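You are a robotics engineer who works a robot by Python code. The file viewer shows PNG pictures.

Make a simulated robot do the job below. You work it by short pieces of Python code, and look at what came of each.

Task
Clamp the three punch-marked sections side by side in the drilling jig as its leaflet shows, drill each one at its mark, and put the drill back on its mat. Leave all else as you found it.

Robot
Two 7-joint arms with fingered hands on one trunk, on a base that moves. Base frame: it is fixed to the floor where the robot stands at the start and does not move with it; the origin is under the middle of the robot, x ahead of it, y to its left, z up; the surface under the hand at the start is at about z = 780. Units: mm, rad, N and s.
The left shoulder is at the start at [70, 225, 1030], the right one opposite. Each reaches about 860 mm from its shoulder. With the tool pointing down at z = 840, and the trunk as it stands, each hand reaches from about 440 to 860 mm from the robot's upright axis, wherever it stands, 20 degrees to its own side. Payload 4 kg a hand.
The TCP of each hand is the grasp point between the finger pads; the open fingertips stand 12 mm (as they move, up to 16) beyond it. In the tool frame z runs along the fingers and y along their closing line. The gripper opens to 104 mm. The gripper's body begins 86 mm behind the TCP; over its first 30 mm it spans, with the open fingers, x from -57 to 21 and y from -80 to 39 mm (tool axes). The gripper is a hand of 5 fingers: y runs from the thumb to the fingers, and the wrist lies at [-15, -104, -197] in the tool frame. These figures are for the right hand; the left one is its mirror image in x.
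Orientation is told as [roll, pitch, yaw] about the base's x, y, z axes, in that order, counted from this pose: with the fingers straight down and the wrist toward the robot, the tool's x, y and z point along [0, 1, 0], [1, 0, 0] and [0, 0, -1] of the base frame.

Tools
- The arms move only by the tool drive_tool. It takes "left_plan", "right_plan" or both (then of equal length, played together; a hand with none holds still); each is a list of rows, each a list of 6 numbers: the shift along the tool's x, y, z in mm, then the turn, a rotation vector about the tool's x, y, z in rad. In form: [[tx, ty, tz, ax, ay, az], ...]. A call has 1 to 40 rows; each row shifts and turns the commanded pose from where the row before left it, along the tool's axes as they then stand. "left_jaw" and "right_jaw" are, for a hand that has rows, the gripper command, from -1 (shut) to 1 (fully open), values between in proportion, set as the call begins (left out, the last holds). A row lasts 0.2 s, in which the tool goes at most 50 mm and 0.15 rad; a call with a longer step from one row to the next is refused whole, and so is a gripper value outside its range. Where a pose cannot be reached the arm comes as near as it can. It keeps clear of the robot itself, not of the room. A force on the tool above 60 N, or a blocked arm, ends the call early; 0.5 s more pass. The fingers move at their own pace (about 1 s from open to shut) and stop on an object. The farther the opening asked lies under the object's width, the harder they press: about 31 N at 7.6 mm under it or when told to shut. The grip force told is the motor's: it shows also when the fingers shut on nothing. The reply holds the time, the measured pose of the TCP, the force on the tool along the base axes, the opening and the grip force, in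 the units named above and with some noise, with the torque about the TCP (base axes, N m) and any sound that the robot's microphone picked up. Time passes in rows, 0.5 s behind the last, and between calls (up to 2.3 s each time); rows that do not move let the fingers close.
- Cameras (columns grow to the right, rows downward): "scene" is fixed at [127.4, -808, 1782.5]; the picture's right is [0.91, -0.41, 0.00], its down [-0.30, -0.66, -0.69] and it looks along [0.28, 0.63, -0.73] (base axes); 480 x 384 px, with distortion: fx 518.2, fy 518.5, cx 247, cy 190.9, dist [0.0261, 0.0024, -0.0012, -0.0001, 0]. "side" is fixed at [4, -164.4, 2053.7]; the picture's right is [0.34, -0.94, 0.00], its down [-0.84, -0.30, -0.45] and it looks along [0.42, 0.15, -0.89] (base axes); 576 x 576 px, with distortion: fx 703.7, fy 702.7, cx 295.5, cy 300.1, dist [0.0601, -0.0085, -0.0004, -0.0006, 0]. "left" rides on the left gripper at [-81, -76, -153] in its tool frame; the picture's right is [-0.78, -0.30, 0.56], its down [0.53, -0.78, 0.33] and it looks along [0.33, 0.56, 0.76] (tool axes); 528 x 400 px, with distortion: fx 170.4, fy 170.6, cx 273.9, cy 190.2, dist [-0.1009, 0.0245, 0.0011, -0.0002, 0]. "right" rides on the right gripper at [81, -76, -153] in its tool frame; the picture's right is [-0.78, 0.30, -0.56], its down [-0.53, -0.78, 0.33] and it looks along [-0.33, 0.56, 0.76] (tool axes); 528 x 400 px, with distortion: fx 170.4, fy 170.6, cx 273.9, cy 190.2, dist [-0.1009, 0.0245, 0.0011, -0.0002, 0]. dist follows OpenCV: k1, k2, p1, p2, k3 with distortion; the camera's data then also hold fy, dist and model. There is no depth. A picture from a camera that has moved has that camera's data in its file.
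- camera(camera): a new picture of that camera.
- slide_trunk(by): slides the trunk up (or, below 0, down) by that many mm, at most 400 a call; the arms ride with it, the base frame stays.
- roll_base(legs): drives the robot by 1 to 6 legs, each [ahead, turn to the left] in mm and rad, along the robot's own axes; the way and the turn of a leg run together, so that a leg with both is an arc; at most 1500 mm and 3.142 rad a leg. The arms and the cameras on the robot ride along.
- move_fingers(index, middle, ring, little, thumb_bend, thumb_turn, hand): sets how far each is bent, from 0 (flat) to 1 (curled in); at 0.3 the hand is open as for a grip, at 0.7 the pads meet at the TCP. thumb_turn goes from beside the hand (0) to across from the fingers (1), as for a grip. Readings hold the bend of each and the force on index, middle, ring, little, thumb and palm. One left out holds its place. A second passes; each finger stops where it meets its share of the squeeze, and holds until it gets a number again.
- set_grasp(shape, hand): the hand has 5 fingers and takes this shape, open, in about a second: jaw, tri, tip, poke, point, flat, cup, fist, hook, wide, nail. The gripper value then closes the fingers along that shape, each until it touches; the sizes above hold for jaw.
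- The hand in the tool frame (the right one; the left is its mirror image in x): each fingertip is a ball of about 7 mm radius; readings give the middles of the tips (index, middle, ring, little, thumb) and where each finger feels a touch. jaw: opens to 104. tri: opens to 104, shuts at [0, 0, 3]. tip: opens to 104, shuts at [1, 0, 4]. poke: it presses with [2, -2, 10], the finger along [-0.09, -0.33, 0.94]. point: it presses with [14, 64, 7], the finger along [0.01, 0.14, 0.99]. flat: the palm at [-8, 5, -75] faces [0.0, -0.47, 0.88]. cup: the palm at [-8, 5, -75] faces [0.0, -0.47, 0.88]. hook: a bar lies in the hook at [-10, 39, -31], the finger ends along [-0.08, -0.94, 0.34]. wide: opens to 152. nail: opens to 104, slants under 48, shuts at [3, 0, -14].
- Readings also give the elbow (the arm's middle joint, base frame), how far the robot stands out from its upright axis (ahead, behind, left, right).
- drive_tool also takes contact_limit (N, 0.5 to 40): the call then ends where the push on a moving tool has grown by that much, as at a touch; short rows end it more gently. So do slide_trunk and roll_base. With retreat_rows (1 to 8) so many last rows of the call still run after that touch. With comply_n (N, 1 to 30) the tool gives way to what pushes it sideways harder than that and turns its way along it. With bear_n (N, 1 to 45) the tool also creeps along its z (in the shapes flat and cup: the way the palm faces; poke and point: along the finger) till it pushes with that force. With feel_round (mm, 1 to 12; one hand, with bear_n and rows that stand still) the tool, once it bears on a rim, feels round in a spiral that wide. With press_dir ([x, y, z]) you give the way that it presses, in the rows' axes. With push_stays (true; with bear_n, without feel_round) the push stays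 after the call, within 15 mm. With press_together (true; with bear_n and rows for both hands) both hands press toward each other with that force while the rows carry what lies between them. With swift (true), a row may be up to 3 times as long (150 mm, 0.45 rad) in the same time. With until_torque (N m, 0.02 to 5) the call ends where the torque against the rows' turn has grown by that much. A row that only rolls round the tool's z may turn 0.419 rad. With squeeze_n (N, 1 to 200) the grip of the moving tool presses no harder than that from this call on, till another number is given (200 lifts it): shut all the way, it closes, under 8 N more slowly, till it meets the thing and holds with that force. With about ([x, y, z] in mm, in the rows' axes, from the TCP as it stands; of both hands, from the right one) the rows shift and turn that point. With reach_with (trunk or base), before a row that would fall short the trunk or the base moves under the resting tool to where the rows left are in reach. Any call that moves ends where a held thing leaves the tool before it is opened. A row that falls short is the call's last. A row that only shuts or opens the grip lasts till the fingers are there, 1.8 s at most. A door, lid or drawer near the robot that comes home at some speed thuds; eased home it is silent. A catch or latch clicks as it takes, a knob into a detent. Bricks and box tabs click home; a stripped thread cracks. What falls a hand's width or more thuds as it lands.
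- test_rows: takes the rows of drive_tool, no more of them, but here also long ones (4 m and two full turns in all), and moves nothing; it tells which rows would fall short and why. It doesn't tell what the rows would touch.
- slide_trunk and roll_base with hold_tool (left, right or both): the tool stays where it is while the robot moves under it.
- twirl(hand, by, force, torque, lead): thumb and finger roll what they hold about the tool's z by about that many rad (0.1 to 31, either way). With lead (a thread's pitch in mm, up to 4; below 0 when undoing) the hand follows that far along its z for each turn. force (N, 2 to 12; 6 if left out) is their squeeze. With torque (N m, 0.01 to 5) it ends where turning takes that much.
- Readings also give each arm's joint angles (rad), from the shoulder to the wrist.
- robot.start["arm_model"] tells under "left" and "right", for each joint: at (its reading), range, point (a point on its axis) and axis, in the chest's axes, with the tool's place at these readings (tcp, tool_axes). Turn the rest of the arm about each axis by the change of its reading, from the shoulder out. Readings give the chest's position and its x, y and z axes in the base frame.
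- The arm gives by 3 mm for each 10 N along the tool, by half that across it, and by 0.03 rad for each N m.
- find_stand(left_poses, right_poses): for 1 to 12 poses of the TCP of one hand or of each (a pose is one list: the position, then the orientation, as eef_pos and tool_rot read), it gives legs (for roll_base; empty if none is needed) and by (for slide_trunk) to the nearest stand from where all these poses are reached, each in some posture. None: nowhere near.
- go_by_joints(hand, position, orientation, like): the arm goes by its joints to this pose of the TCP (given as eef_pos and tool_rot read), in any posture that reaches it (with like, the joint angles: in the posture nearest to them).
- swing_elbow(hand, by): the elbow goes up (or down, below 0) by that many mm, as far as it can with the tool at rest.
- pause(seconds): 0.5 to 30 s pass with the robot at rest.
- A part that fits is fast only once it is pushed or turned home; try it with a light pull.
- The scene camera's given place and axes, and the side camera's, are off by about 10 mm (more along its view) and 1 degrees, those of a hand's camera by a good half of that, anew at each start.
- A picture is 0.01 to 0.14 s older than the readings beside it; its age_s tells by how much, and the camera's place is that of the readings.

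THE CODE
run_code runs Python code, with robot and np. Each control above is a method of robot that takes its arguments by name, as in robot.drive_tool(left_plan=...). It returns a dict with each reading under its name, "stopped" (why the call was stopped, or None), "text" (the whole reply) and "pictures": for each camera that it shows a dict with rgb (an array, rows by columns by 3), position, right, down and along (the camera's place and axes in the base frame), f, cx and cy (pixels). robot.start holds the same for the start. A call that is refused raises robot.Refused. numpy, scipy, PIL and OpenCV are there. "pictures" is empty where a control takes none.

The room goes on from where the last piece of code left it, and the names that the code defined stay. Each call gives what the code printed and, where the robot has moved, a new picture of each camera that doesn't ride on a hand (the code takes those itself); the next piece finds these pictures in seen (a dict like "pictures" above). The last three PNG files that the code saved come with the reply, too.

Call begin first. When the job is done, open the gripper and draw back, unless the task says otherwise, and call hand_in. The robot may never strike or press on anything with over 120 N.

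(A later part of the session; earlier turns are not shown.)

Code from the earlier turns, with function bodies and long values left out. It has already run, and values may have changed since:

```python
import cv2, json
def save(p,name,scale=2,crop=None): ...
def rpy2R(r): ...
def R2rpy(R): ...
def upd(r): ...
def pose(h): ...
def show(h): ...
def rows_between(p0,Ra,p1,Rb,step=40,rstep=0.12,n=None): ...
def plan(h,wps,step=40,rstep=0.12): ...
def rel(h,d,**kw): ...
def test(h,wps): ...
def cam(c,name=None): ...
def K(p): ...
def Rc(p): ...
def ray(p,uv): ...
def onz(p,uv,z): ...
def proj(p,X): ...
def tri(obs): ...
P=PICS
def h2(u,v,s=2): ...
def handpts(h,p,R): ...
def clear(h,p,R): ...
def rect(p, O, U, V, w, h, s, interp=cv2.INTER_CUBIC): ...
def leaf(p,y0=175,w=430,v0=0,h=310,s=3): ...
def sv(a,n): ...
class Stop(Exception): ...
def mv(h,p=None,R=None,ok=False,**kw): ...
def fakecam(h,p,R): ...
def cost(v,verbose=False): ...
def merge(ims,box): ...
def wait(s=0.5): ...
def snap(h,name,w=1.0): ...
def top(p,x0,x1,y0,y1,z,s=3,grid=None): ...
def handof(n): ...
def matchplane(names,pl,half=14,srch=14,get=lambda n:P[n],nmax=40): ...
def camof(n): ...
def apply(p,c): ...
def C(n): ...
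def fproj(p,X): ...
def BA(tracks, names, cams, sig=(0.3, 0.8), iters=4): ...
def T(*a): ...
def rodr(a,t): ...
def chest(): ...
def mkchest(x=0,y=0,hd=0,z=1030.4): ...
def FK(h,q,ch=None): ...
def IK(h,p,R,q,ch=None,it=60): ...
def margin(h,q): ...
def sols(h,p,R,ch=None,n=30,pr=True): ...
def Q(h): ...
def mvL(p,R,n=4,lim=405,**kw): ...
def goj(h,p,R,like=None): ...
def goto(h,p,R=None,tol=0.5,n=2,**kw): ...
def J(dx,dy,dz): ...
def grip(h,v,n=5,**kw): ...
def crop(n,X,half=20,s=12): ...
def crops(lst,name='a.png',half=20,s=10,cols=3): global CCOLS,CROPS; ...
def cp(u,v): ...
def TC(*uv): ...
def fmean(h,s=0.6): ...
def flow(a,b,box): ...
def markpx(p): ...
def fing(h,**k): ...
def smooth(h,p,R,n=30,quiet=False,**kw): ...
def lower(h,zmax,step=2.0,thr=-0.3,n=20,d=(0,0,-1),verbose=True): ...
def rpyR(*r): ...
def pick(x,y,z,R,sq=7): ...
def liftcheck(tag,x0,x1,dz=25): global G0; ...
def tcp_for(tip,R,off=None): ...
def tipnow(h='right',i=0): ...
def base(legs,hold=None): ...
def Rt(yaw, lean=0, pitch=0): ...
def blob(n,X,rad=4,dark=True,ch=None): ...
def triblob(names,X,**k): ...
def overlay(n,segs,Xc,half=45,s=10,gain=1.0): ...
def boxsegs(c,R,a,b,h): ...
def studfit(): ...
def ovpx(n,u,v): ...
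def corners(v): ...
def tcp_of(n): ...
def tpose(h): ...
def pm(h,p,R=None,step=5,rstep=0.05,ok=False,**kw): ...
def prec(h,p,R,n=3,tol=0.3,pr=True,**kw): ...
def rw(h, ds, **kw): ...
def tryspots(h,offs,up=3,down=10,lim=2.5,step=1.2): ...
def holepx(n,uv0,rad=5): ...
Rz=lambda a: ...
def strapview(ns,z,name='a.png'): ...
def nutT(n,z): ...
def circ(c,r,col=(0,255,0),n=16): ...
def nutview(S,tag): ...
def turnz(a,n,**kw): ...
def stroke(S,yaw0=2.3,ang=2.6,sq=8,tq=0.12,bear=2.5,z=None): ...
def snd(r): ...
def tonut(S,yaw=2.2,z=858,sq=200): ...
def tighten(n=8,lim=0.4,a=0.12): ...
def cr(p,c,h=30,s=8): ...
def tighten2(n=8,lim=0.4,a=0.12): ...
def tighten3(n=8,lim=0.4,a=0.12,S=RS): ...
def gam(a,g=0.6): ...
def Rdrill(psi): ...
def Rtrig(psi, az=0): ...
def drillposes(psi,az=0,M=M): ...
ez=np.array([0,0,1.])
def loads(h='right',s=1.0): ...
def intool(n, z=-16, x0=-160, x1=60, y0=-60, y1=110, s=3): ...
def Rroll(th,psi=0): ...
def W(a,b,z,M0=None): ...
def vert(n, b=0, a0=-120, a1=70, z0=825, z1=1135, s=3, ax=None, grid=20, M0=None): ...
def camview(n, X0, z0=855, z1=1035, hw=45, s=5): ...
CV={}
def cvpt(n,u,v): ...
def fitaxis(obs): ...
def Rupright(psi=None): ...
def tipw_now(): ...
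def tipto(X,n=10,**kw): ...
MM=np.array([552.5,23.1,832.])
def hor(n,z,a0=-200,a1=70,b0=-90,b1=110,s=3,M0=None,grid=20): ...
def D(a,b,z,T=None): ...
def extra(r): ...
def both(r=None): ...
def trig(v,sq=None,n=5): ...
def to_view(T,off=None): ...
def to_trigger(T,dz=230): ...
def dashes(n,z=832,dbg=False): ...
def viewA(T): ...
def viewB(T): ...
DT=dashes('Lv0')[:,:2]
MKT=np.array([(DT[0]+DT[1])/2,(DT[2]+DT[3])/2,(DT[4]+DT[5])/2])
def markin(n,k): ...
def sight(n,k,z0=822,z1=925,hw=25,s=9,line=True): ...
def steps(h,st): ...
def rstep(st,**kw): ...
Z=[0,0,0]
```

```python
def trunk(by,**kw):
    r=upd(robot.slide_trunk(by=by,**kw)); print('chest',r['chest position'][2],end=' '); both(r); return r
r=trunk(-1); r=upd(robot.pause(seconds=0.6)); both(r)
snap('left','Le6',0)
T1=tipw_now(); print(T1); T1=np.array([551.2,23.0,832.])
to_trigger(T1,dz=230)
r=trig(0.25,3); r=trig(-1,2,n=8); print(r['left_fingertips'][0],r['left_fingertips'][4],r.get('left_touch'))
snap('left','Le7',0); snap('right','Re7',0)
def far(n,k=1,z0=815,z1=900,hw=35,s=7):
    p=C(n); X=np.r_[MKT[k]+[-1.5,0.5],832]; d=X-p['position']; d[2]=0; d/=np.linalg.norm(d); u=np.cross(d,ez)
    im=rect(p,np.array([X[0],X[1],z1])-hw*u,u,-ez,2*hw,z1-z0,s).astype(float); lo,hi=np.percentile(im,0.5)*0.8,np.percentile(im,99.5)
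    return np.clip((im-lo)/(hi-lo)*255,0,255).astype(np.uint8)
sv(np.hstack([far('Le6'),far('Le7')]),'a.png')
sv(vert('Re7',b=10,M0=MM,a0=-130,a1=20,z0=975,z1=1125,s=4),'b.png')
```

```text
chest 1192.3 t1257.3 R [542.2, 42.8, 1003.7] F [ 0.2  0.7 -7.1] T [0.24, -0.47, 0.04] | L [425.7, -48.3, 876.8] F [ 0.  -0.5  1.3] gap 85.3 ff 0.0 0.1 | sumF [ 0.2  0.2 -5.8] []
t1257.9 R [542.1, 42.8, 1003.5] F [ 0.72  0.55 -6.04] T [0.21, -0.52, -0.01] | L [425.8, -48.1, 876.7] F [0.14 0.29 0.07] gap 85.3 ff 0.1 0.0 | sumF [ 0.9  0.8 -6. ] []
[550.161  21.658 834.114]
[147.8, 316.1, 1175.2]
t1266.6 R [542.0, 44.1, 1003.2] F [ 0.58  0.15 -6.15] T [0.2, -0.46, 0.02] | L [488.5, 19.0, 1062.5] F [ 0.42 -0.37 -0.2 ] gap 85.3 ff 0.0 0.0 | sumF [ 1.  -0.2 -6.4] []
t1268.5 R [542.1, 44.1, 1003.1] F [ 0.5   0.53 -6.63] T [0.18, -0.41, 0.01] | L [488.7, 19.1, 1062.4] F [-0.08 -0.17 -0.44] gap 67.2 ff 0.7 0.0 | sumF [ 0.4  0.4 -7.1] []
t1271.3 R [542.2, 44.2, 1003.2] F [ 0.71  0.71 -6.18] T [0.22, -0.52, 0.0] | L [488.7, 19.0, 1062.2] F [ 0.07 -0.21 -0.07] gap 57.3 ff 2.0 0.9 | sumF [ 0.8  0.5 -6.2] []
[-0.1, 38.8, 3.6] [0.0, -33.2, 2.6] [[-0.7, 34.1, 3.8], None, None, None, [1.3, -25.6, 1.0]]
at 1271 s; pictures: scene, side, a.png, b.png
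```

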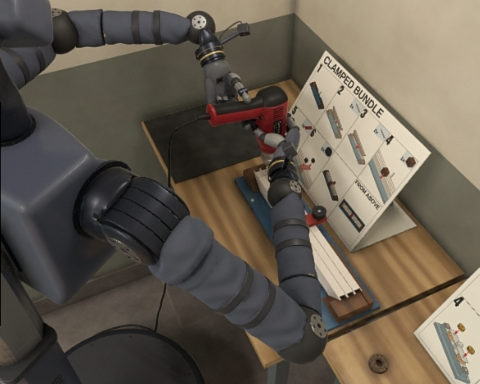

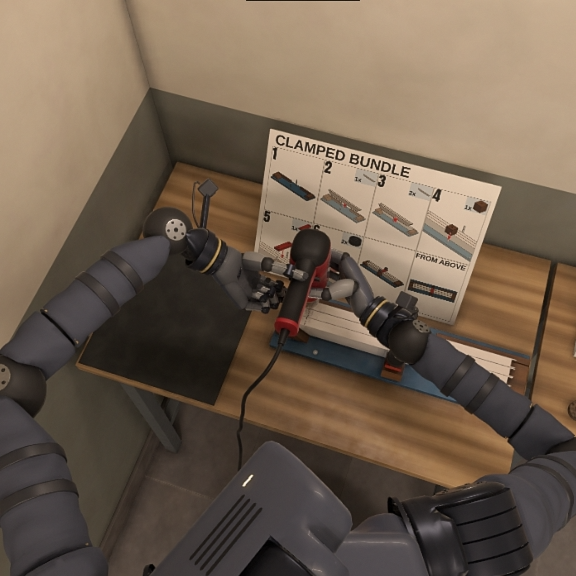

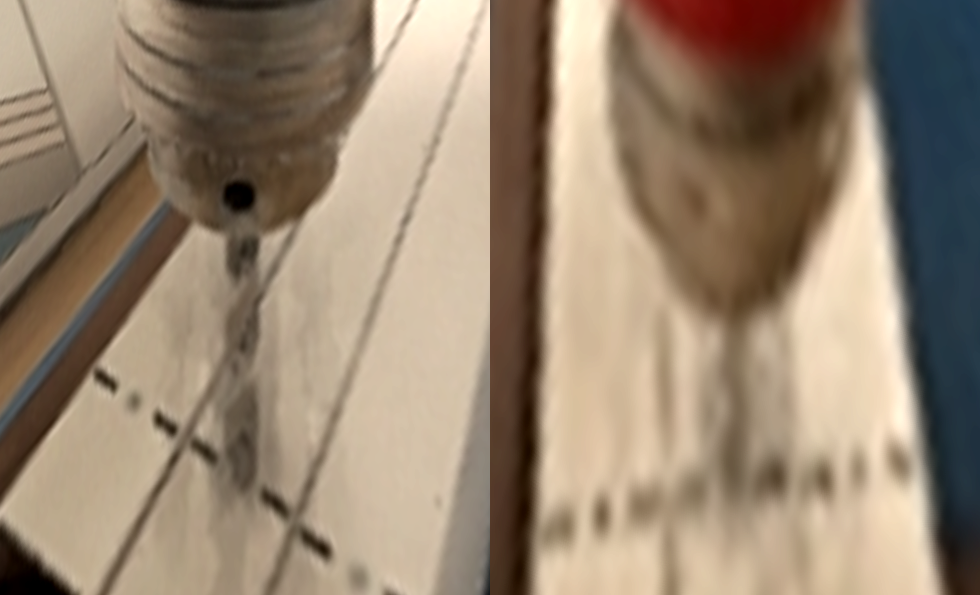

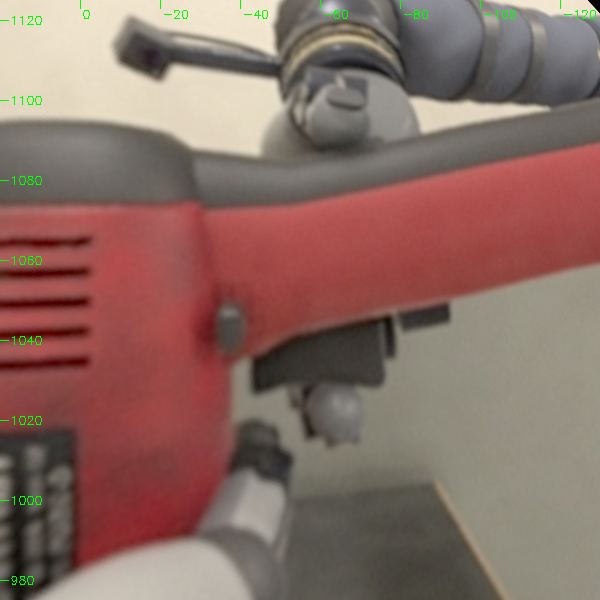

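```python
W0=13.3
def thrust(r):
    g=lambda h:np.array(r.get(h+'_mean force',r[h+'_force'])); f=g('right')+g('left'); return f[2]+W0,np.hypot(f[0],f[1])
def log(tag,r):
    th,la=thrust(r); print('%s t%.1f Rz %.1f Lz %.1f thrust %.1f lat %.1f'%(tag,r['time'],r['right_eef_pos'][2],r['left_eef_pos'][2],th,la),'Rxy',r['right_eef_pos'][:2],'RF',r['right_force'],'RT',r['right_torque'],'LF',r['left_force'],'gap',r['left_finger_gap'],extra(r)); return th,la
r=trig(-1,15,n=5); th,la=log('on',r)
r=upd(robot.pause(seconds=1.0)); th,la=log('wait',r)
fed=0
for i in range(8):
    if la>7: break
    if th<20:
        r=upd(robot.slide_trunk(by=-1)); fed+=1; log('feed%d'%fed,r)
    r=upd(robot.pause(seconds=0.5)); th,la=log('   ',r)
snap('left','Lf1',0)
r=trig(-1,2,n=5); log('off',r); snap('left','Lf2',0); snap('right','Rf2',0)
sv(np.hstack([far('Le7'),far('Lf1'),far('Lf2')]),'a.png')
```

```text
t1272.6 R [541.5, 44.3, 1003.3] F [ 0.47  1.12 -6.05] T [0.18, -0.48, 0.01] | L [487.4, 18.8, 1063.3] F [-0.51 -0.42  1.66] gap 45.1 ff 11.9 14.0 | sumF [-0.   0.7 -4.4] ['heard: click']
on t1272.6 Rz 1003.3 Lz 1063.3 thrust 8.9 lat 0.7 Rxy [541.5, 44.3] RF [-0.1, 1.2, -6.2] RT [0.18, -0.48, 0.01] LF [-0.5, -0.6, 2.3] gap 45.1 ['heard: click']
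wait t1273.7 Rz 1003.3 Lz 1063.3 thrust 9.3 lat 1.1 Rxy [541.6, 44.2] RF [-0.1, 1.4, -6.9] RT [0.23, -0.51, 0.04] LF [0.0, 0.4, 3.1] gap 45.1 []
feed1 t1274.3 Rz 1003.2 Lz 1062.9 thrust 10.2 lat 1.9 Rxy [541.8, 44.4] RF [-1.0, 0.5, -7.3] RT [0.19, -0.51, 0.02] LF [-0.6, 0.5, 4.2] gap 44.1 []
    t1274.9 Rz 1003.2 Lz 1062.9 thrust 11.1 lat 1.2 Rxy [541.7, 44.4] RF [1.1, 0.5, -6.4] RT [0.19, -0.54, 0.02] LF [-1.1, -0.3, 4.3] gap 43.9 []
feed2 t1275.8 Rz 1003.8 Lz 1062.0 thrust 15.4 lat 1.9 Rxy [541.5, 44.8] RF [-0.5, 1.2, -3.3] RT [0.19, -0.59, 0.1] LF [-1.2, -0.4, 5.4] gap 43.8 []
    t1276.4 Rz 996.9 Lz 1058.5 thrust 12.9 lat 0.8 Rxy [543.3, 44.3] RF [-0.8, -0.2, -13.4] RT [0.45, -0.41, -0.03] LF [0.6, -0.2, -0.2] gap 44.5 []
feed3 t1277.3 Rz 1000.6 Lz 1059.4 thrust -0.8 lat 0.5 Rxy [543.0, 44.1] RF [-0.6, -0.3, -14.4] RT [0.28, -0.38, -0.01] LF [0.4, -0.2, 0.3] gap 44.3 []
    t1277.9 Rz 1000.1 Lz 1059.1 thrust 0.2 lat 0.8 Rxy [543.2, 44.2] RF [-1.2, 0.9, -14.8] RT [0.26, -0.35, -0.05] LF [0.6, -0.6, 1.4] gap 44.3 []
feed4 t1278.8 Rz 998.8 Lz 1058.9 thrust 1.4 lat 0.9 Rxy [543.5, 44.9] RF [-1.2, 1.3, -14.0] RT [0.25, -0.32, -0.04] LF [0.5, -0.8, 2.1] gap 44.3 []
    t1279.4 Rz 998.6 Lz 1058.8 thrust -0.2 lat 0.7 Rxy [543.5, 44.9] RF [-1.1, 0.5, -14.3] RT [0.26, -0.37, -0.01] LF [-0.2, -1.2, 1.8] gap 44.3 []
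feed5 t1280.2 Rz 997.6 Lz 1056.8 thrust -0.4 lat 1.1 Rxy [544.1, 44.6] RF [-0.5, 1.2, -14.9] RT [0.26, -0.36, -0.02] LF [0.1, -0.2, 1.2] gap 44.3 []
    t1280.9 Rz 997.5 Lz 1056.7 thrust 0.2 lat 1.1 Rxy [543.9, 44.6] RF [-0.8, 0.3, -14.5] RT [0.22, -0.34, -0.02] LF [0.1, 0.4, 0.9] gap 44.3 []
feed6 t1281.7 Rz 996.7 Lz 1056.0 thrust -1.2 lat 1.7 Rxy [543.5, 44.1] RF [-0.8, 0.7, -15.4] RT [0.27, -0.36, -0.06] LF [-0.7, 0.0, 0.9] gap 44.4 []
    t1282.3 Rz 996.7 Lz 1056.0 thrust 0.1 lat 0.7 Rxy [543.5, 44.1] RF [-0.6, 0.7, -15.5] RT [0.27, -0.4, -0.01] LF [0.4, -0.8, 0.9] gap 44.4 []
feed7 t1283.1 Rz 995.2 Lz 1054.9 thrust 0.2 lat 1.2 Rxy [543.0, 44.9] RF [-1.0, 1.1, -14.0] RT [0.26, -0.45, -0.07] LF [0.9, 0.1, 0.9] gap 44.5 []
    t1283.7 Rz 995.2 Lz 1054.9 thrust -0.5 lat 1.1 Rxy [543.0, 44.9] RF [-2.3, 0.3, -13.8] RT [0.23, -0.45, -0.05] LF [1.8, 0.4, 1.2] gap 44.5 []
feed8 t1284.5 Rz 992.7 Lz 1052.9 thrust 0.6 lat 0.2 Rxy [543.5, 45.3] RF [-1.1, 0.4, -14.1] RT [0.31, -0.42, -0.04] LF [0.9, -0.5, 1.4] gap 44.5 []
    t1285.1 Rz 993.2 Lz 1053.4 thrust -0.3 lat 0.4 Rxy [543.5, 45.4] RF [-0.7, 1.2, -14.9] RT [0.25, -0.42, -0.04] LF [1.0, 0.5, 1.1] gap 44.5 []
t1286.9 R [542.9, 45.6, 994.1] F [ -1.11   0.56 -12.85] T [0.23, -0.42, -0.04] | L [490.0, 20.0, 1052.7] F [ 1.05 -0.2   0.3 ] gap 54.5 ff 5.0 3.1 | sumF [ -0.1   0.4 -12.5] []
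off t1286.9 Rz 994.1 Lz 1052.7 thrust 0.8 lat 0.4 Rxy [542.9, 45.6] RF [-1.4, 0.6, -11.3] RT [0.23, -0.42, -0.04] LF [0.9, -1.0, -0.2] gap 54.5 []
at 1287 s; pictures: scene, side, a.png
```

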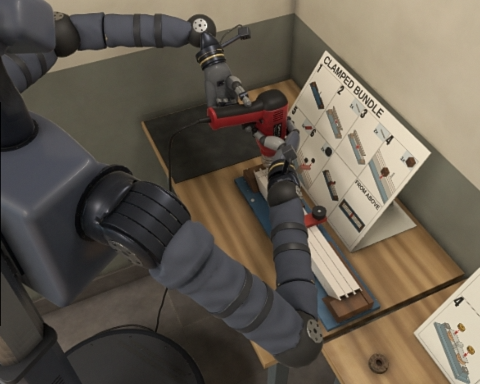

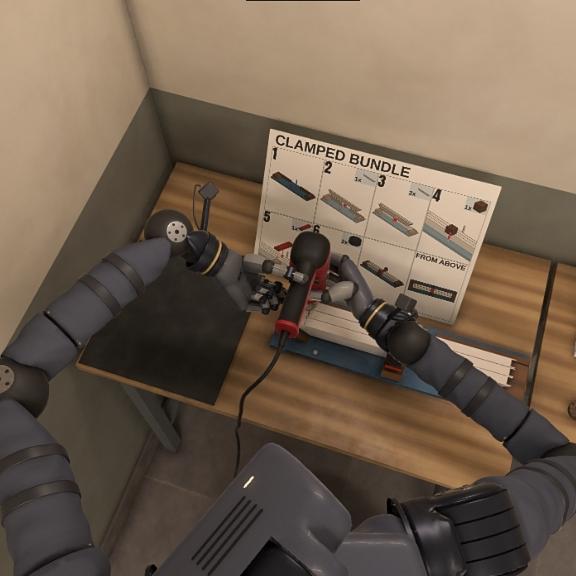

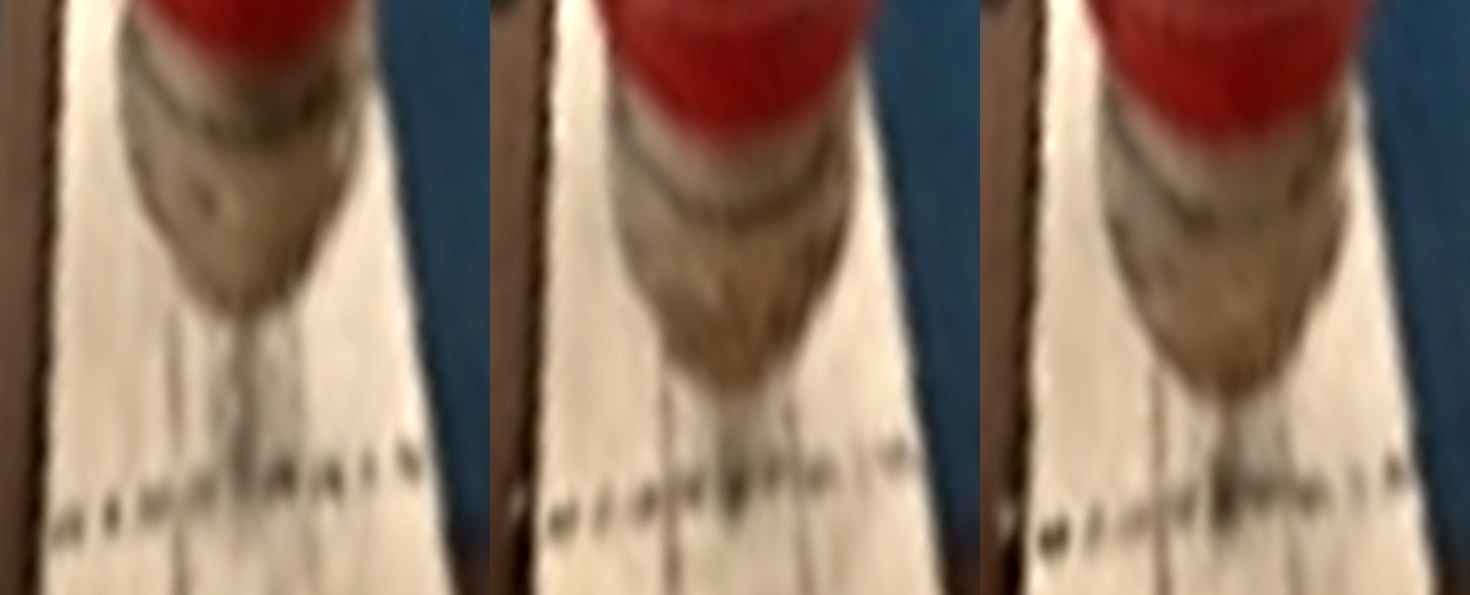

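```python
r=trig(-1,15,n=5)
for by in (4,4,4,6,8):
    r=upd(robot.slide_trunk(by=by)); th,la=log('up',r)
    if r['stopped'] or la>7 or th<-10: break
r=trig(-1,2,n=5); log('off',r)
print(tipw_now())
T=tipw_now(); to_view(T); snap('left','Lg1'); save(P['Lg1'],'a.png',2); both()
sv(gam(top(C('Lg1'),515,590,-5,70,832,10,grid=5),0.9),'b.png')
```

```text
t1288.1 R [542.3, 45.5, 994.6] F [ -0.41   0.81 -12.71] T [0.22, -0.37, -0.05] | L [487.0, 19.4, 1054.1] F [ 0.71 -0.58  0.1 ] gap 45.6 ff 13.8 14.3 | sumF [  0.3   0.2 -12.6] ['heard: click']
up t1289.0 Rz 998.0 Lz 1057.0 thrust -0.7 lat 1.1 Rxy [543.0, 44.6] RF [-1.0, 0.7, -14.6] RT [0.24, -0.4, -0.09] LF [0.3, -1.5, 0.6] gap 44.8 []
up t1289.9 Rz 1002.3 Lz 1062.4 thrust -0.5 lat 2.2 Rxy [543.4, 44.8] RF [-1.9, -0.6, -14.8] RT [0.23, -0.39, -0.05] LF [-0.2, 0.0, 1.0] gap 44.8 []
up t1290.9 Rz 1005.5 Lz 1064.8 thrust 0.5 lat 0.4 Rxy [544.8, 43.9] RF [-0.7, 0.5, -13.5] RT [0.22, -0.42, -0.07] LF [0.9, -0.8, 0.7] gap 45.2 []
up t1291.6 Rz 1011.6 Lz 1070.4 thrust -1.0 lat 0.9 Rxy [543.5, 44.5] RF [-0.9, 0.8, -13.0] RT [0.16, -0.44, -0.08] LF [1.3, -1.6, -1.3] gap 45.2 []
up t1292.6 Rz 1020.5 Lz 1078.9 thrust -0.2 lat 1.7 Rxy [544.5, 44.2] RF [-1.2, 1.0, -14.0] RT [0.2, -0.46, -0.08] LF [-0.5, -1.4, 0.5] gap 45.2 []
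t1294.2 R [544.3, 43.9, 1021.0] F [ -1.45   0.93 -12.58] T [0.18, -0.4, -0.12] | L [489.0, 18.9, 1078.4] F [ 1.52 -0.67 -0.79] gap 53.3 ff 5.1 3.6 | sumF [  0.1   0.3 -13.4] []
off t1294.2 Rz 1021.0 Lz 1078.4 thrust -0.1 lat 0.3 Rxy [544.3, 43.9] RF [-2.0, 0.7, -11.2] RT [0.18, -0.4, -0.12] LF [1.4, 0.1, -0.9] gap 53.3 []
[552.012  22.666 851.609]
[125.7, 321.2, 1115.2]
[149.3, 286.4, 1091.2]
t1307.3 R [544.4, 43.7, 1020.7] F [ -0.06   0.04 -13.33] T [0.26, -0.38, -0.03] | L [446.1, -38.2, 888.3] F [ 0.44 -0.06 -0.28] gap 80.2 ff 0.0 0.1 | sumF [  0.4  -0.  -13.6] []
at 1307 s; pictures: scene, side, a.png, b.png
```

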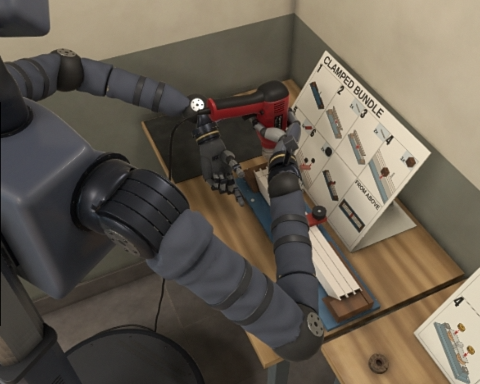

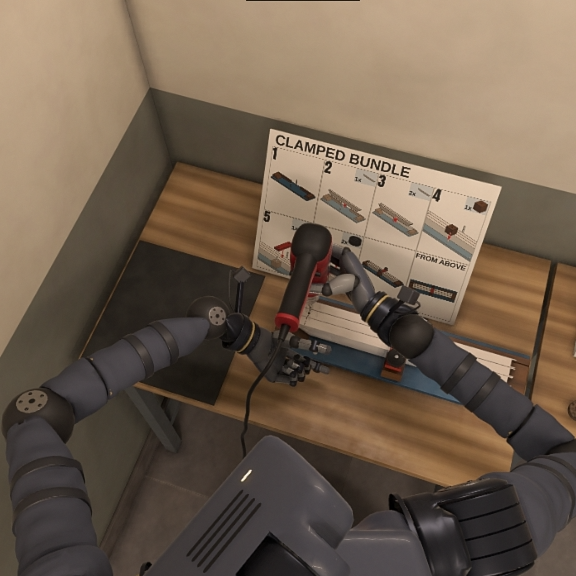

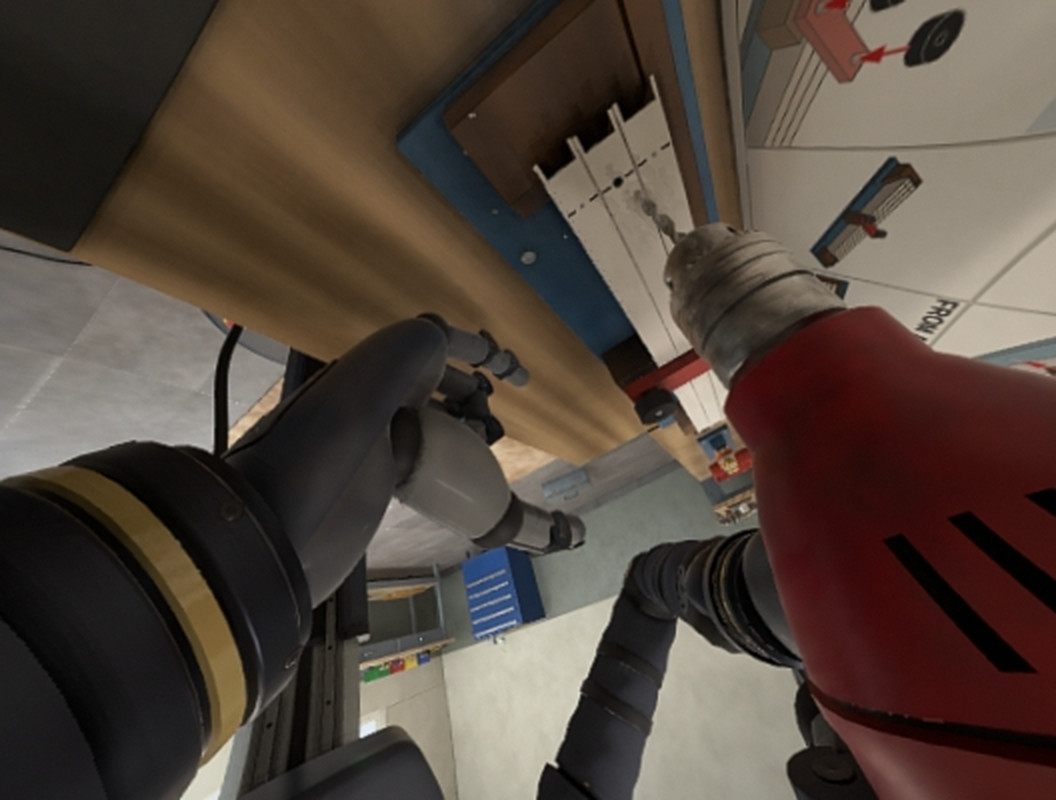

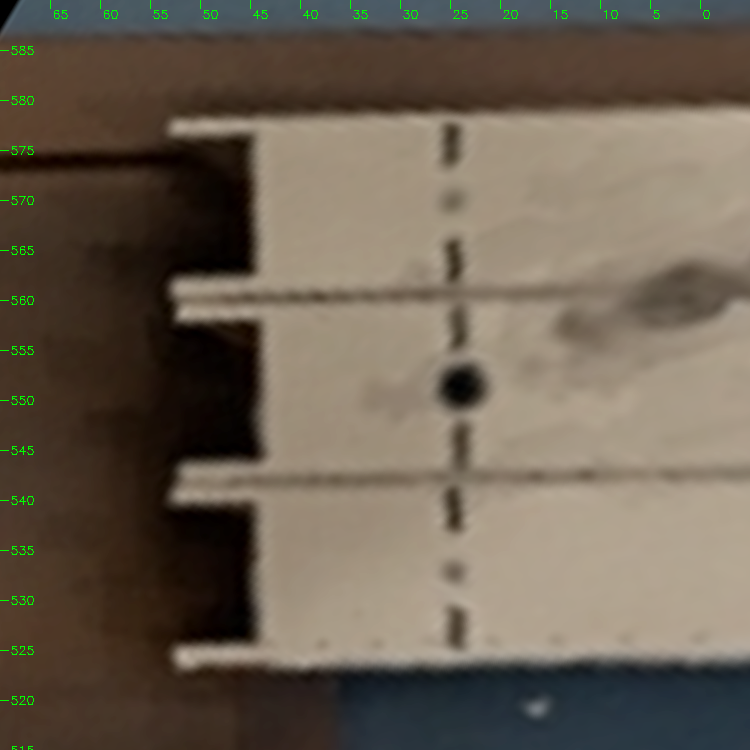

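```python
def rmove(d,n=10):
    s=np.diff((1-np.cos(np.linspace(0,np.pi,n+1)))/2)
    return rstep([np.array(d,float)*x for x in s]+[Z]*4)
rmove([18,0.7,-11],n=12)
TK=np.array([569.3,23.8,832.])
viewB(TK); snap('left','Lh1'); viewA(TK); snap('left','Lh2'); both()
sv(np.hstack([sight(n,0) for n in ('Lh2','Lh1')]),'a.png')
```

```text
t1310.6 R [559.8, 45.8, 1010.4] F [ -0.38  -0.23 -13.23] T [0.27, -0.35, 0.0] | L [446.1, -38.2, 888.3] F [ 0.1  -0.14 -0.04] gap 80.2 ff 0.0 0.1 | sumF [ -0.3  -0.4 -13.3] []
[232.4, 137.3, 1096.0]
[149.3, 281.1, 1085.1]
t1318.3 R [559.8, 45.8, 1010.5] F [ -0.08  -0.04 -13.25] T [0.26, -0.35, -0.01] | L [443.2, -46.6, 879.1] F [0.1  0.1  0.18] gap 80.2 ff 0.0 0.1 | sumF [  0.    0.1 -13.1] []
Lh2 mark [571.2  24.1 832. ] 6 right= [-0.86 -0.51  0.  ] centre u 224.5 mark v 837
Lh1 mark [568.7  23.8 832. ] 6 right= [-0.94  0.35  0.  ] centre u 224.5 mark v 837
at 1318 s; pictures: scene, side, a.png
```

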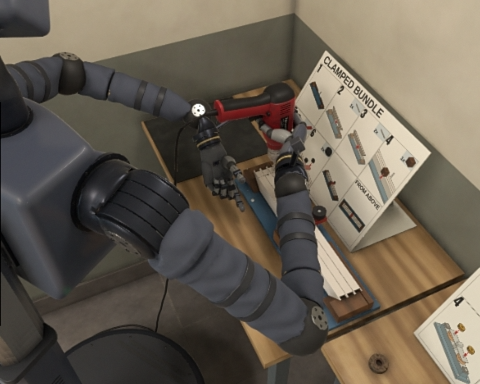

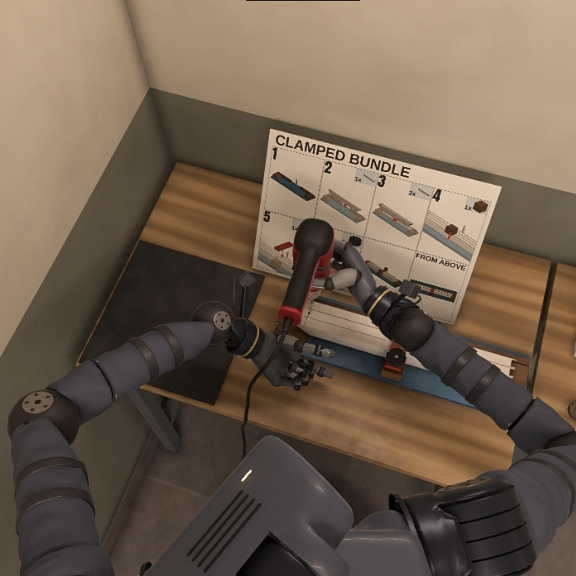

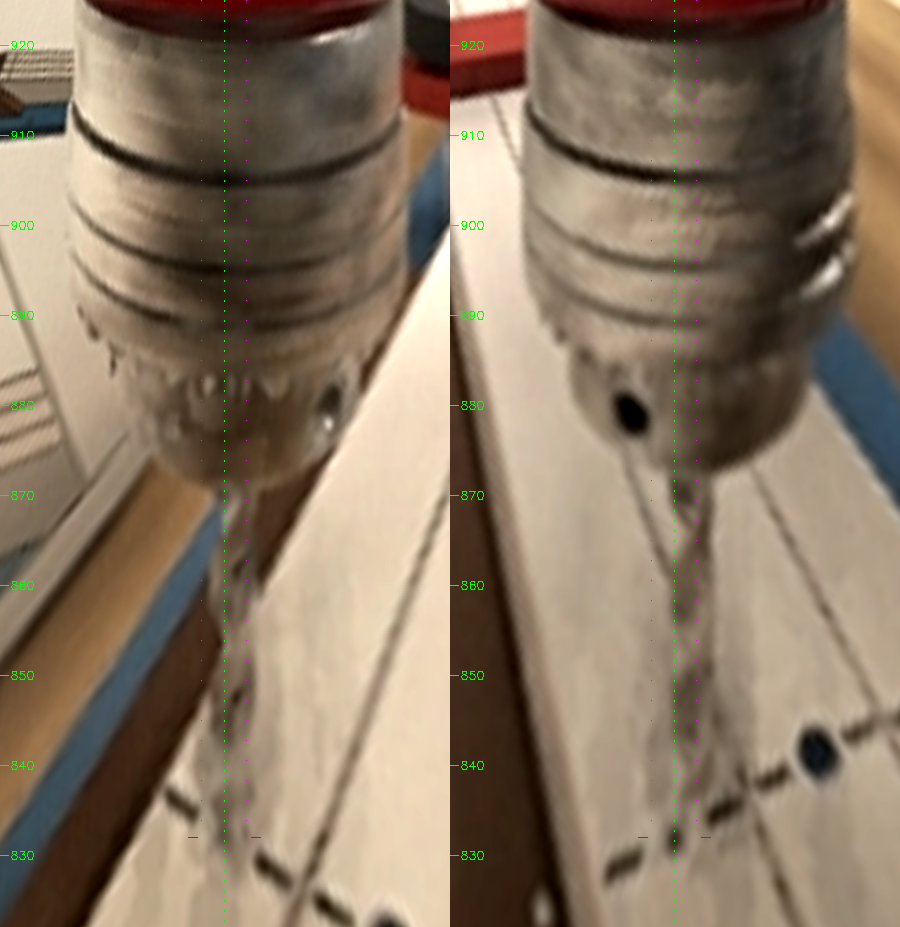

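```python
def solve2(obs):
    A=np.array([CV[n][1][:2] for n,_ in obs]); b=np.array([(u-224.5)/9 for _,u in obs]); d=np.linalg.lstsq(A,b,rcond=None)[0]; print('offset',d.round(2)); return d
d=solve2([('Lh2',232.5),('Lh1',243)])
rmove([-d[0],-d[1],0],n=4)
trunk(-2.5); wait(0.5)
snap('left','Lh3',0.5); viewB(TK); snap('left','Lh4'); both()
sv(np.hstack([sight(n,0) for n in ('Lh3','Lh4')]),'a.png')
```

```text
offset [-1.75  1.2 ]
t1320.0 R [563.6, 42.7, 1007.6] F [ -0.3    0.09 -13.78] T [0.27, -0.33, 0.01] | L [443.2, -46.6, 879.1] F [-0.29  0.1  -0.33] gap 80.2 ff 0.0 0.0 | sumF [ -0.6   0.2 -14.1] []
chest 1208.1 t1320.7 R [564.2, 43.5, 1004.6] F [  0.8   0.5 -13.5] T [0.27, -0.3, 0.0] | L [444.2, -46.9, 875.1] F [ 0.3 -0.6 -0.4] gap 80.2 ff 0.0 0.0 | sumF [  1.1  -0.1 -13.9] []
[232.2, 126.8, 1092.4]
t1326.2 R [564.2, 43.7, 1004.5] F [  0.17  -0.2  -13.4 ] T [0.26, -0.31, 0.0] | L [476.1, -3.8, 881.8] F [ 0.17 -0.18 -0.18] gap 80.2 ff 0.0 0.0 | sumF [  0.3  -0.4 -13.6] []
Lh3 mark [571.1  25.1 832. ] 6 right= [-0.86 -0.51  0.  ] centre u 224.5 mark v 837
Lh4 mark [567.9  23.7 832. ] 6 right= [-0.93  0.37  0.  ] centre u 224.5 mark v 837
at 1326 s; pictures: scene, side, a.png
```

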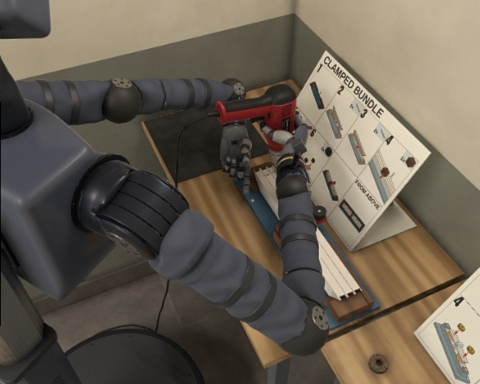

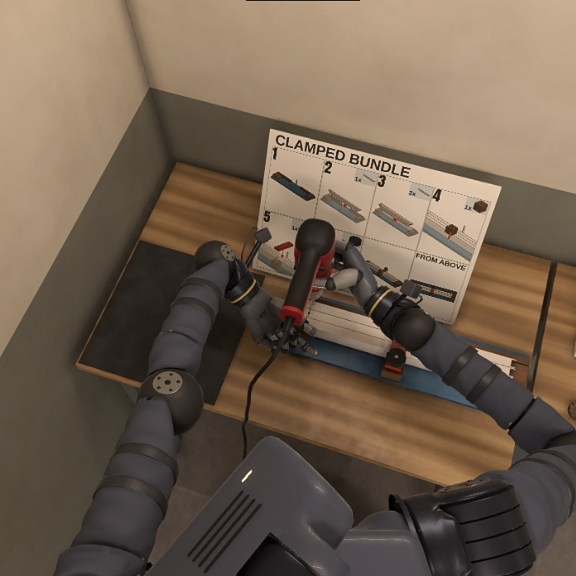

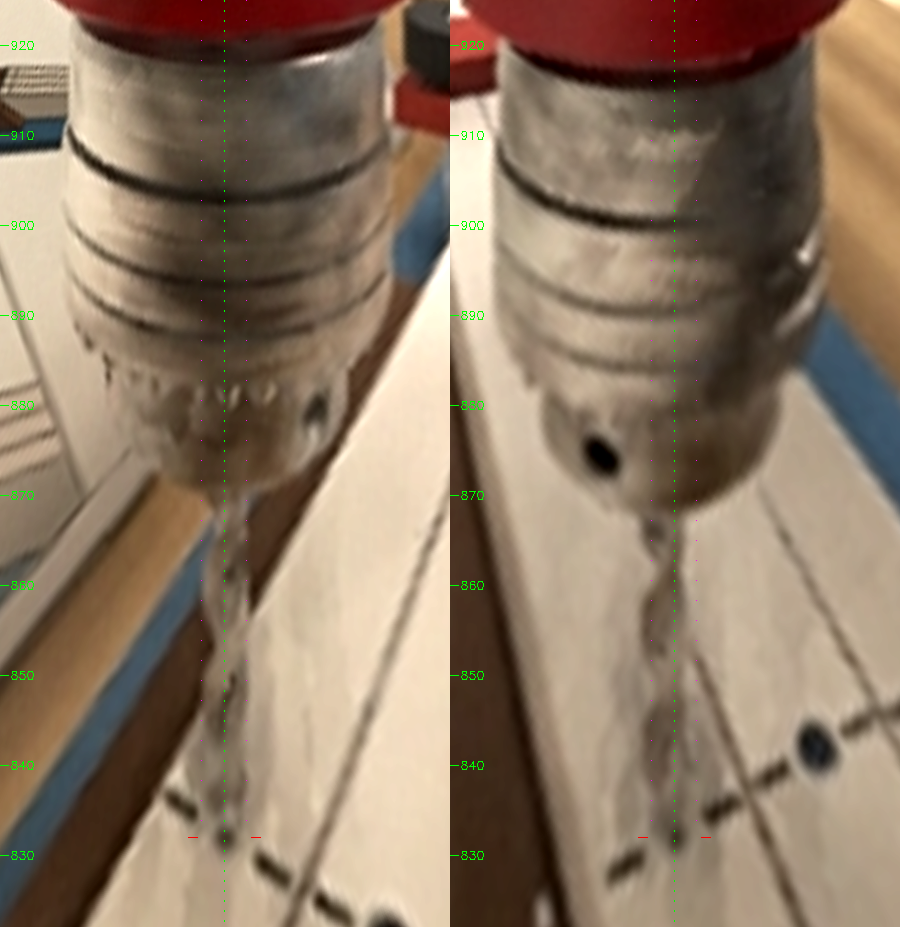

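```python
d=solve2([('Lh3',226),('Lh4',216)])
trunk(1.5)
rmove([-d[0]*0.8,-d[1]*0.8,0],n=4)
trunk(-1); wait(0.5)
snap('left','Lh5',0.5); viewA(TK); snap('left','Lh6'); both()
sv(np.hstack([sight(n,0) for n in ('Lh6','Lh5')]),'a.png')
```

```text
offset [ 0.53 -1.21]
chest 1207.5 t1327.0 R [562.6, 44.2, 1008.0] F [  0.4   0.3 -12.9] T [0.25, -0.37, 0.0] | L [474.3, -3.9, 881.8] F [ 0.5  0.7 -0.6] gap 80.2 ff 0.0 0.1 | sumF [  0.9   1.  -13.5] []
t1329.0 R [561.6, 45.4, 1007.6] F [ -0.21   0.2  -13.29] T [0.26, -0.33, 0.02] | L [474.4, -3.8, 881.6] F [-0.1  -0.08 -0.43] gap 80.2 ff 0.0 0.1 | sumF [ -0.3   0.1 -13.7] []
chest 1207.4 t1329.6 R [561.7, 45.3, 1007.7] F [ -0.9   0.7 -13.2] T [0.28, -0.36, -0.01] | L [475.1, -3.2, 882.9] F [ 0.  -0.4  0.7] gap 80.2 ff 0.0 0.0 | sumF [ -0.9   0.3 -12.5] []
[148.8, 282.8, 1078.2]
t1334.6 R [561.4, 45.7, 1007.3] F [  0.25   0.32 -13.32] T [0.24, -0.39, 0.01] | L [442.2, -46.8, 879.3] F [ 0.05 -0.08 -0.17] gap 80.2 ff 0.0 0.1 | sumF [  0.3   0.2 -13.5] []
Lh6 mark [569.9  25.  832. ] 6 right= [-0.86 -0.51  0.  ] centre u 224.5 mark v 837
Lh5 mark [567.9  23.8 832. ] 6 right= [-0.93  0.37  0.  ] centre u 224.5 mark v 837
at 1335 s; pictures: scene, side, a.png
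```

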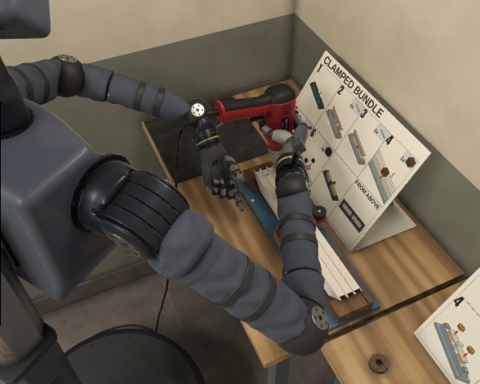

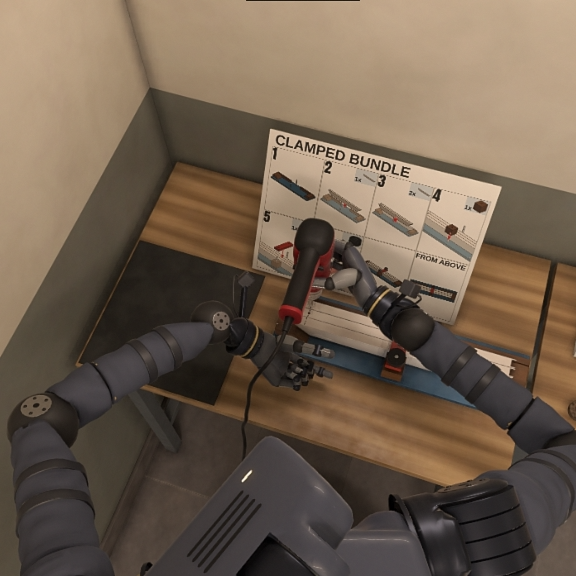

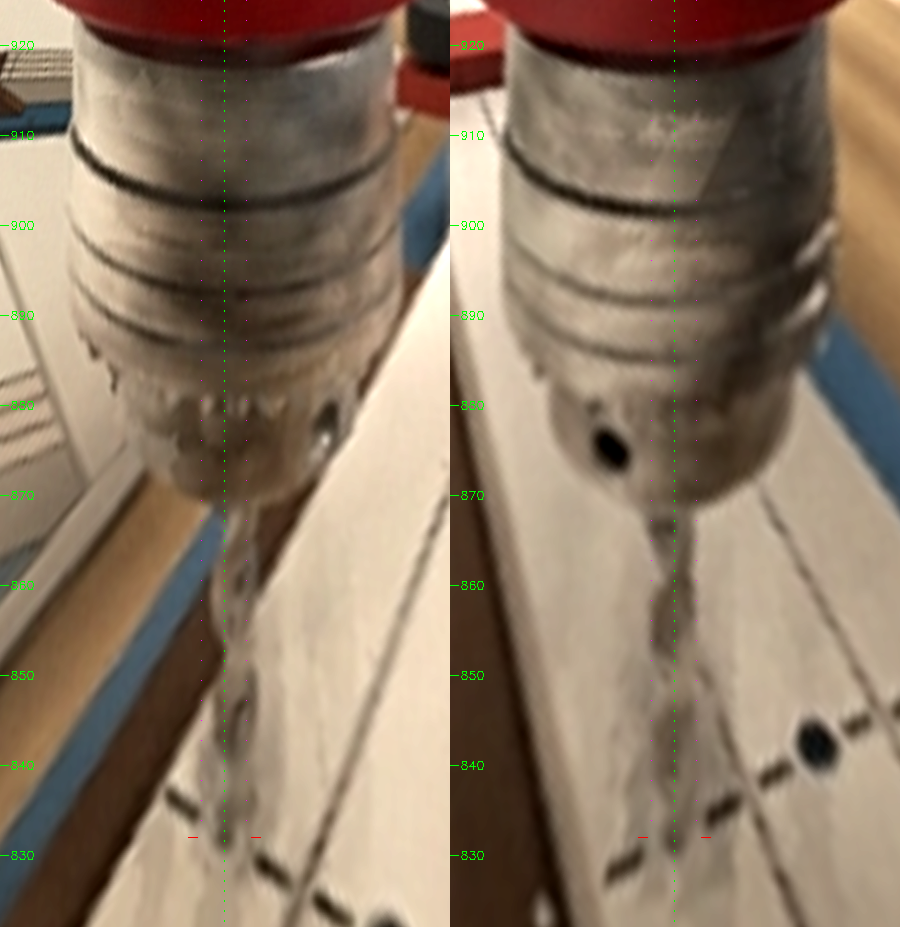

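```python
import io,contextlib
def quiet(f,*a,**k):
    with contextlib.redirect_stdout(io.StringIO()): return f(*a,**k)
def chuckshift(ref,n,k):
    a=cv2.cvtColor(quiet(sight,ref,k,line=False),cv2.COLOR_RGB2GRAY).astype(np.float32); b=cv2.cvtColor(quiet(sight,n,k,line=False),cv2.COLOR_RGB2GRAY).astype(np.float32)
    hp=lambda x:cv2.GaussianBlur(x,(0,0),3)-cv2.GaussianBlur(x,(0,0),15)
    a=hp(a);b=hp(b); t=a[250:500,110:350]; m=cv2.matchTemplate(b[170:580,60:400],t,cv2.TM_CCOEFF_NORMED); _,sc,_,(u,v)=cv2.minMaxLoc(m)
    return u+60-110,v+170-250,sc
VIEW={'at':'A'}; CNT=[0]
def measure(k,T,refs):
    obs=[]
    for v in ([VIEW['at']]+[x for x in 'AB' if x!=VIEW['at']]):
        if v!=VIEW['at']: quiet(viewA if v=='A' else viewB,T); VIEW['at']=v
        CNT[0]+=1; n='Lz%d%s'%(CNT[0],v); snap('left',n,0.8); du,dv,sc=chuckshift(refs[v][0],n,k); obs.append((n,refs[v][1]+du)); print(n,'u',refs[v][1]+du,'dv',dv,'sc %.2f'%sc)
    return solve2(obs),[o[0] for o in obs]
refs={'A':('Lh6',234),'B':('Lh5',226)}
d=solve2([('Lh6',234),('Lh5',226)])
trunk(1.5)
for it in range(5):
    rmove([-d[0]*0.8,-d[1]*0.8,0],n=4)
    d,ns=measure(0,TK,refs)
    if np.linalg.norm(d)<0.55: break
sv(np.hstack([sight(n,0) for n in sorted(ns,key=lambda s:s[-1])]),'a.png')
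```

```text
offset [-0.6  -1.05]
chest 1205.5 t1335.2 R [561.7, 44.5, 1007.9] F [ -0.4  -0.8 -13.7] T [0.28, -0.37, -0.04] | L [443.9, -47.0, 881.3] F [ 0.5 -0.4 -0.2] gap 80.2 ff 0.1 0.1 | sumF [  0.1  -1.2 -13.9] []
t1337.0 R [562.4, 46.1, 1007.5] F [ -0.32   0.19 -13.14] T [0.27, -0.37, -0.01] | L [443.9, -46.9, 881.3] F [ 0.17  0.05 -0.07] gap 80.2 ff 0.0 0.0 | sumF [ -0.2   0.2 -13.2] []
Lz1A u 229 dv -6 sc 0.82
Lz2B u 228 dv -6 sc 0.95
offset [-0.48 -0.17]
Lz1A mark [569.9  24.6 832. ] 6 right= [-0.86 -0.51  0.  ] centre u 224.5 mark v 837
Lz2B mark [567.8  24.2 832. ] 6 right= [-0.94  0.35  0.  ] centre u 224.5 mark v 837
at 1342 s; pictures: scene, side, a.png
```

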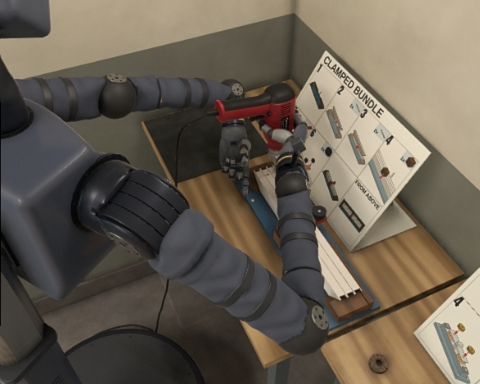

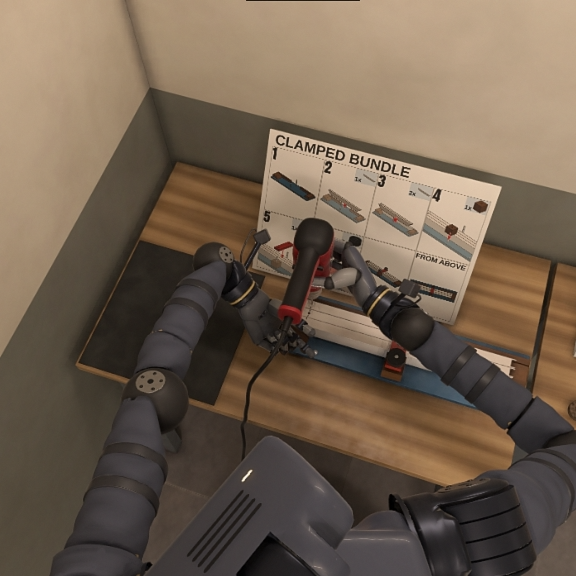

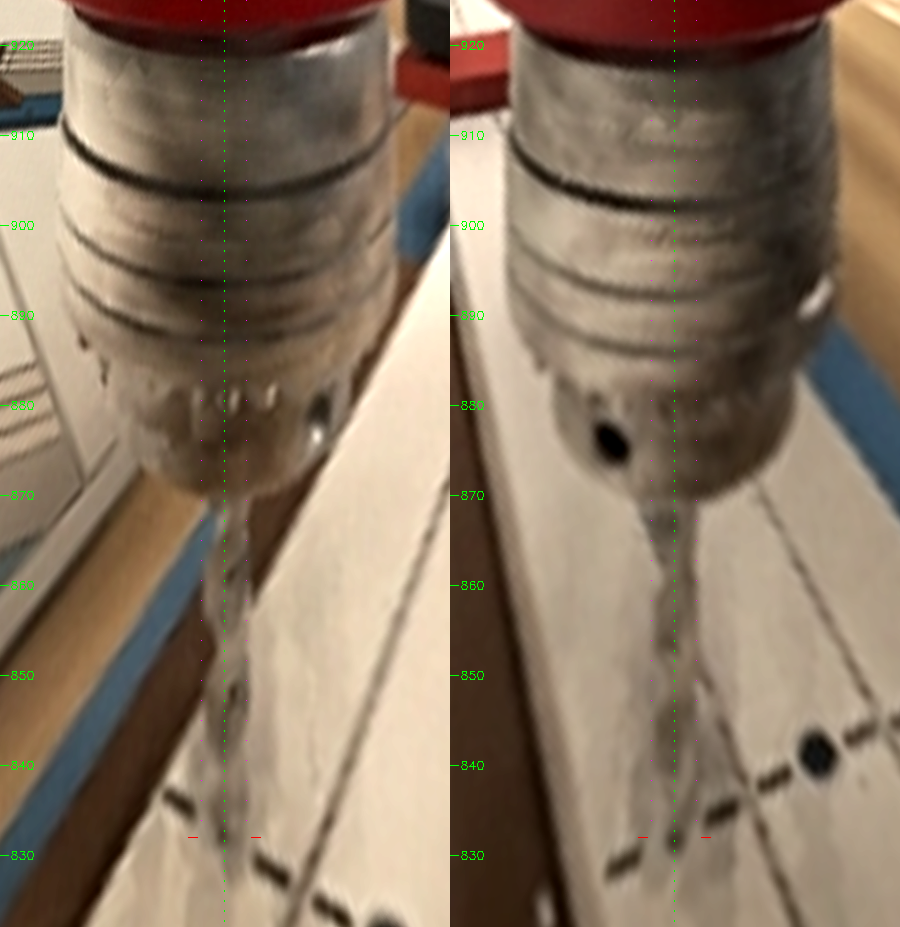

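```python
def setdown(goal=5):
    for i in range(10):
        r=upd(robot.slide_trunk(by=-1)); r=upd(robot.pause(seconds=0.5)); th=r['right_mean force'][2]+W0; print('thrust %.1f'%th,r['right_eef_pos'],r['right_mean force'])
        if th>goal: break
setdown()
d,ns=measure(0,TK,refs)
sv(np.hstack([sight(n,0) for n in sorted(ns,key=lambda s:s[-1])]),'a.png'); print(tipw_now())
```

```text
thrust 0.1 [561.9, 45.5, 1007.6] [-0.25, 0.28, -13.24]
thrust -0.1 [562.9, 45.8, 1006.7] [-0.08, -0.12, -13.4]
thrust 0.5 [562.1, 46.6, 1005.7] [-0.08, 0.04, -12.76]
thrust 2.9 [562.3, 45.9, 1005.4] [-0.01, -0.48, -10.42]
thrust 4.5 [562.4, 46.1, 1004.8] [-0.01, -0.32, -8.84]
thrust 7.5 [561.6, 46.6, 1003.7] [0.34, 0.09, -5.76]
Lz3B u 230 dv 10 sc 0.91
Lz4A u 224 dv 27 sc 0.90
offset [-0.39  0.73]
Lz4A mark [569.8  26.  832. ] 6 right= [-0.85 -0.53  0.  ] centre u 224.5 mark v 837
Lz3B mark [569.   24.4 832. ] 6 right= [-0.94  0.34  0.  ] centre u 224.5 mark v 837
[569.221  24.848 834.375]
at 1356 s; pictures: scene, side, a.png
```

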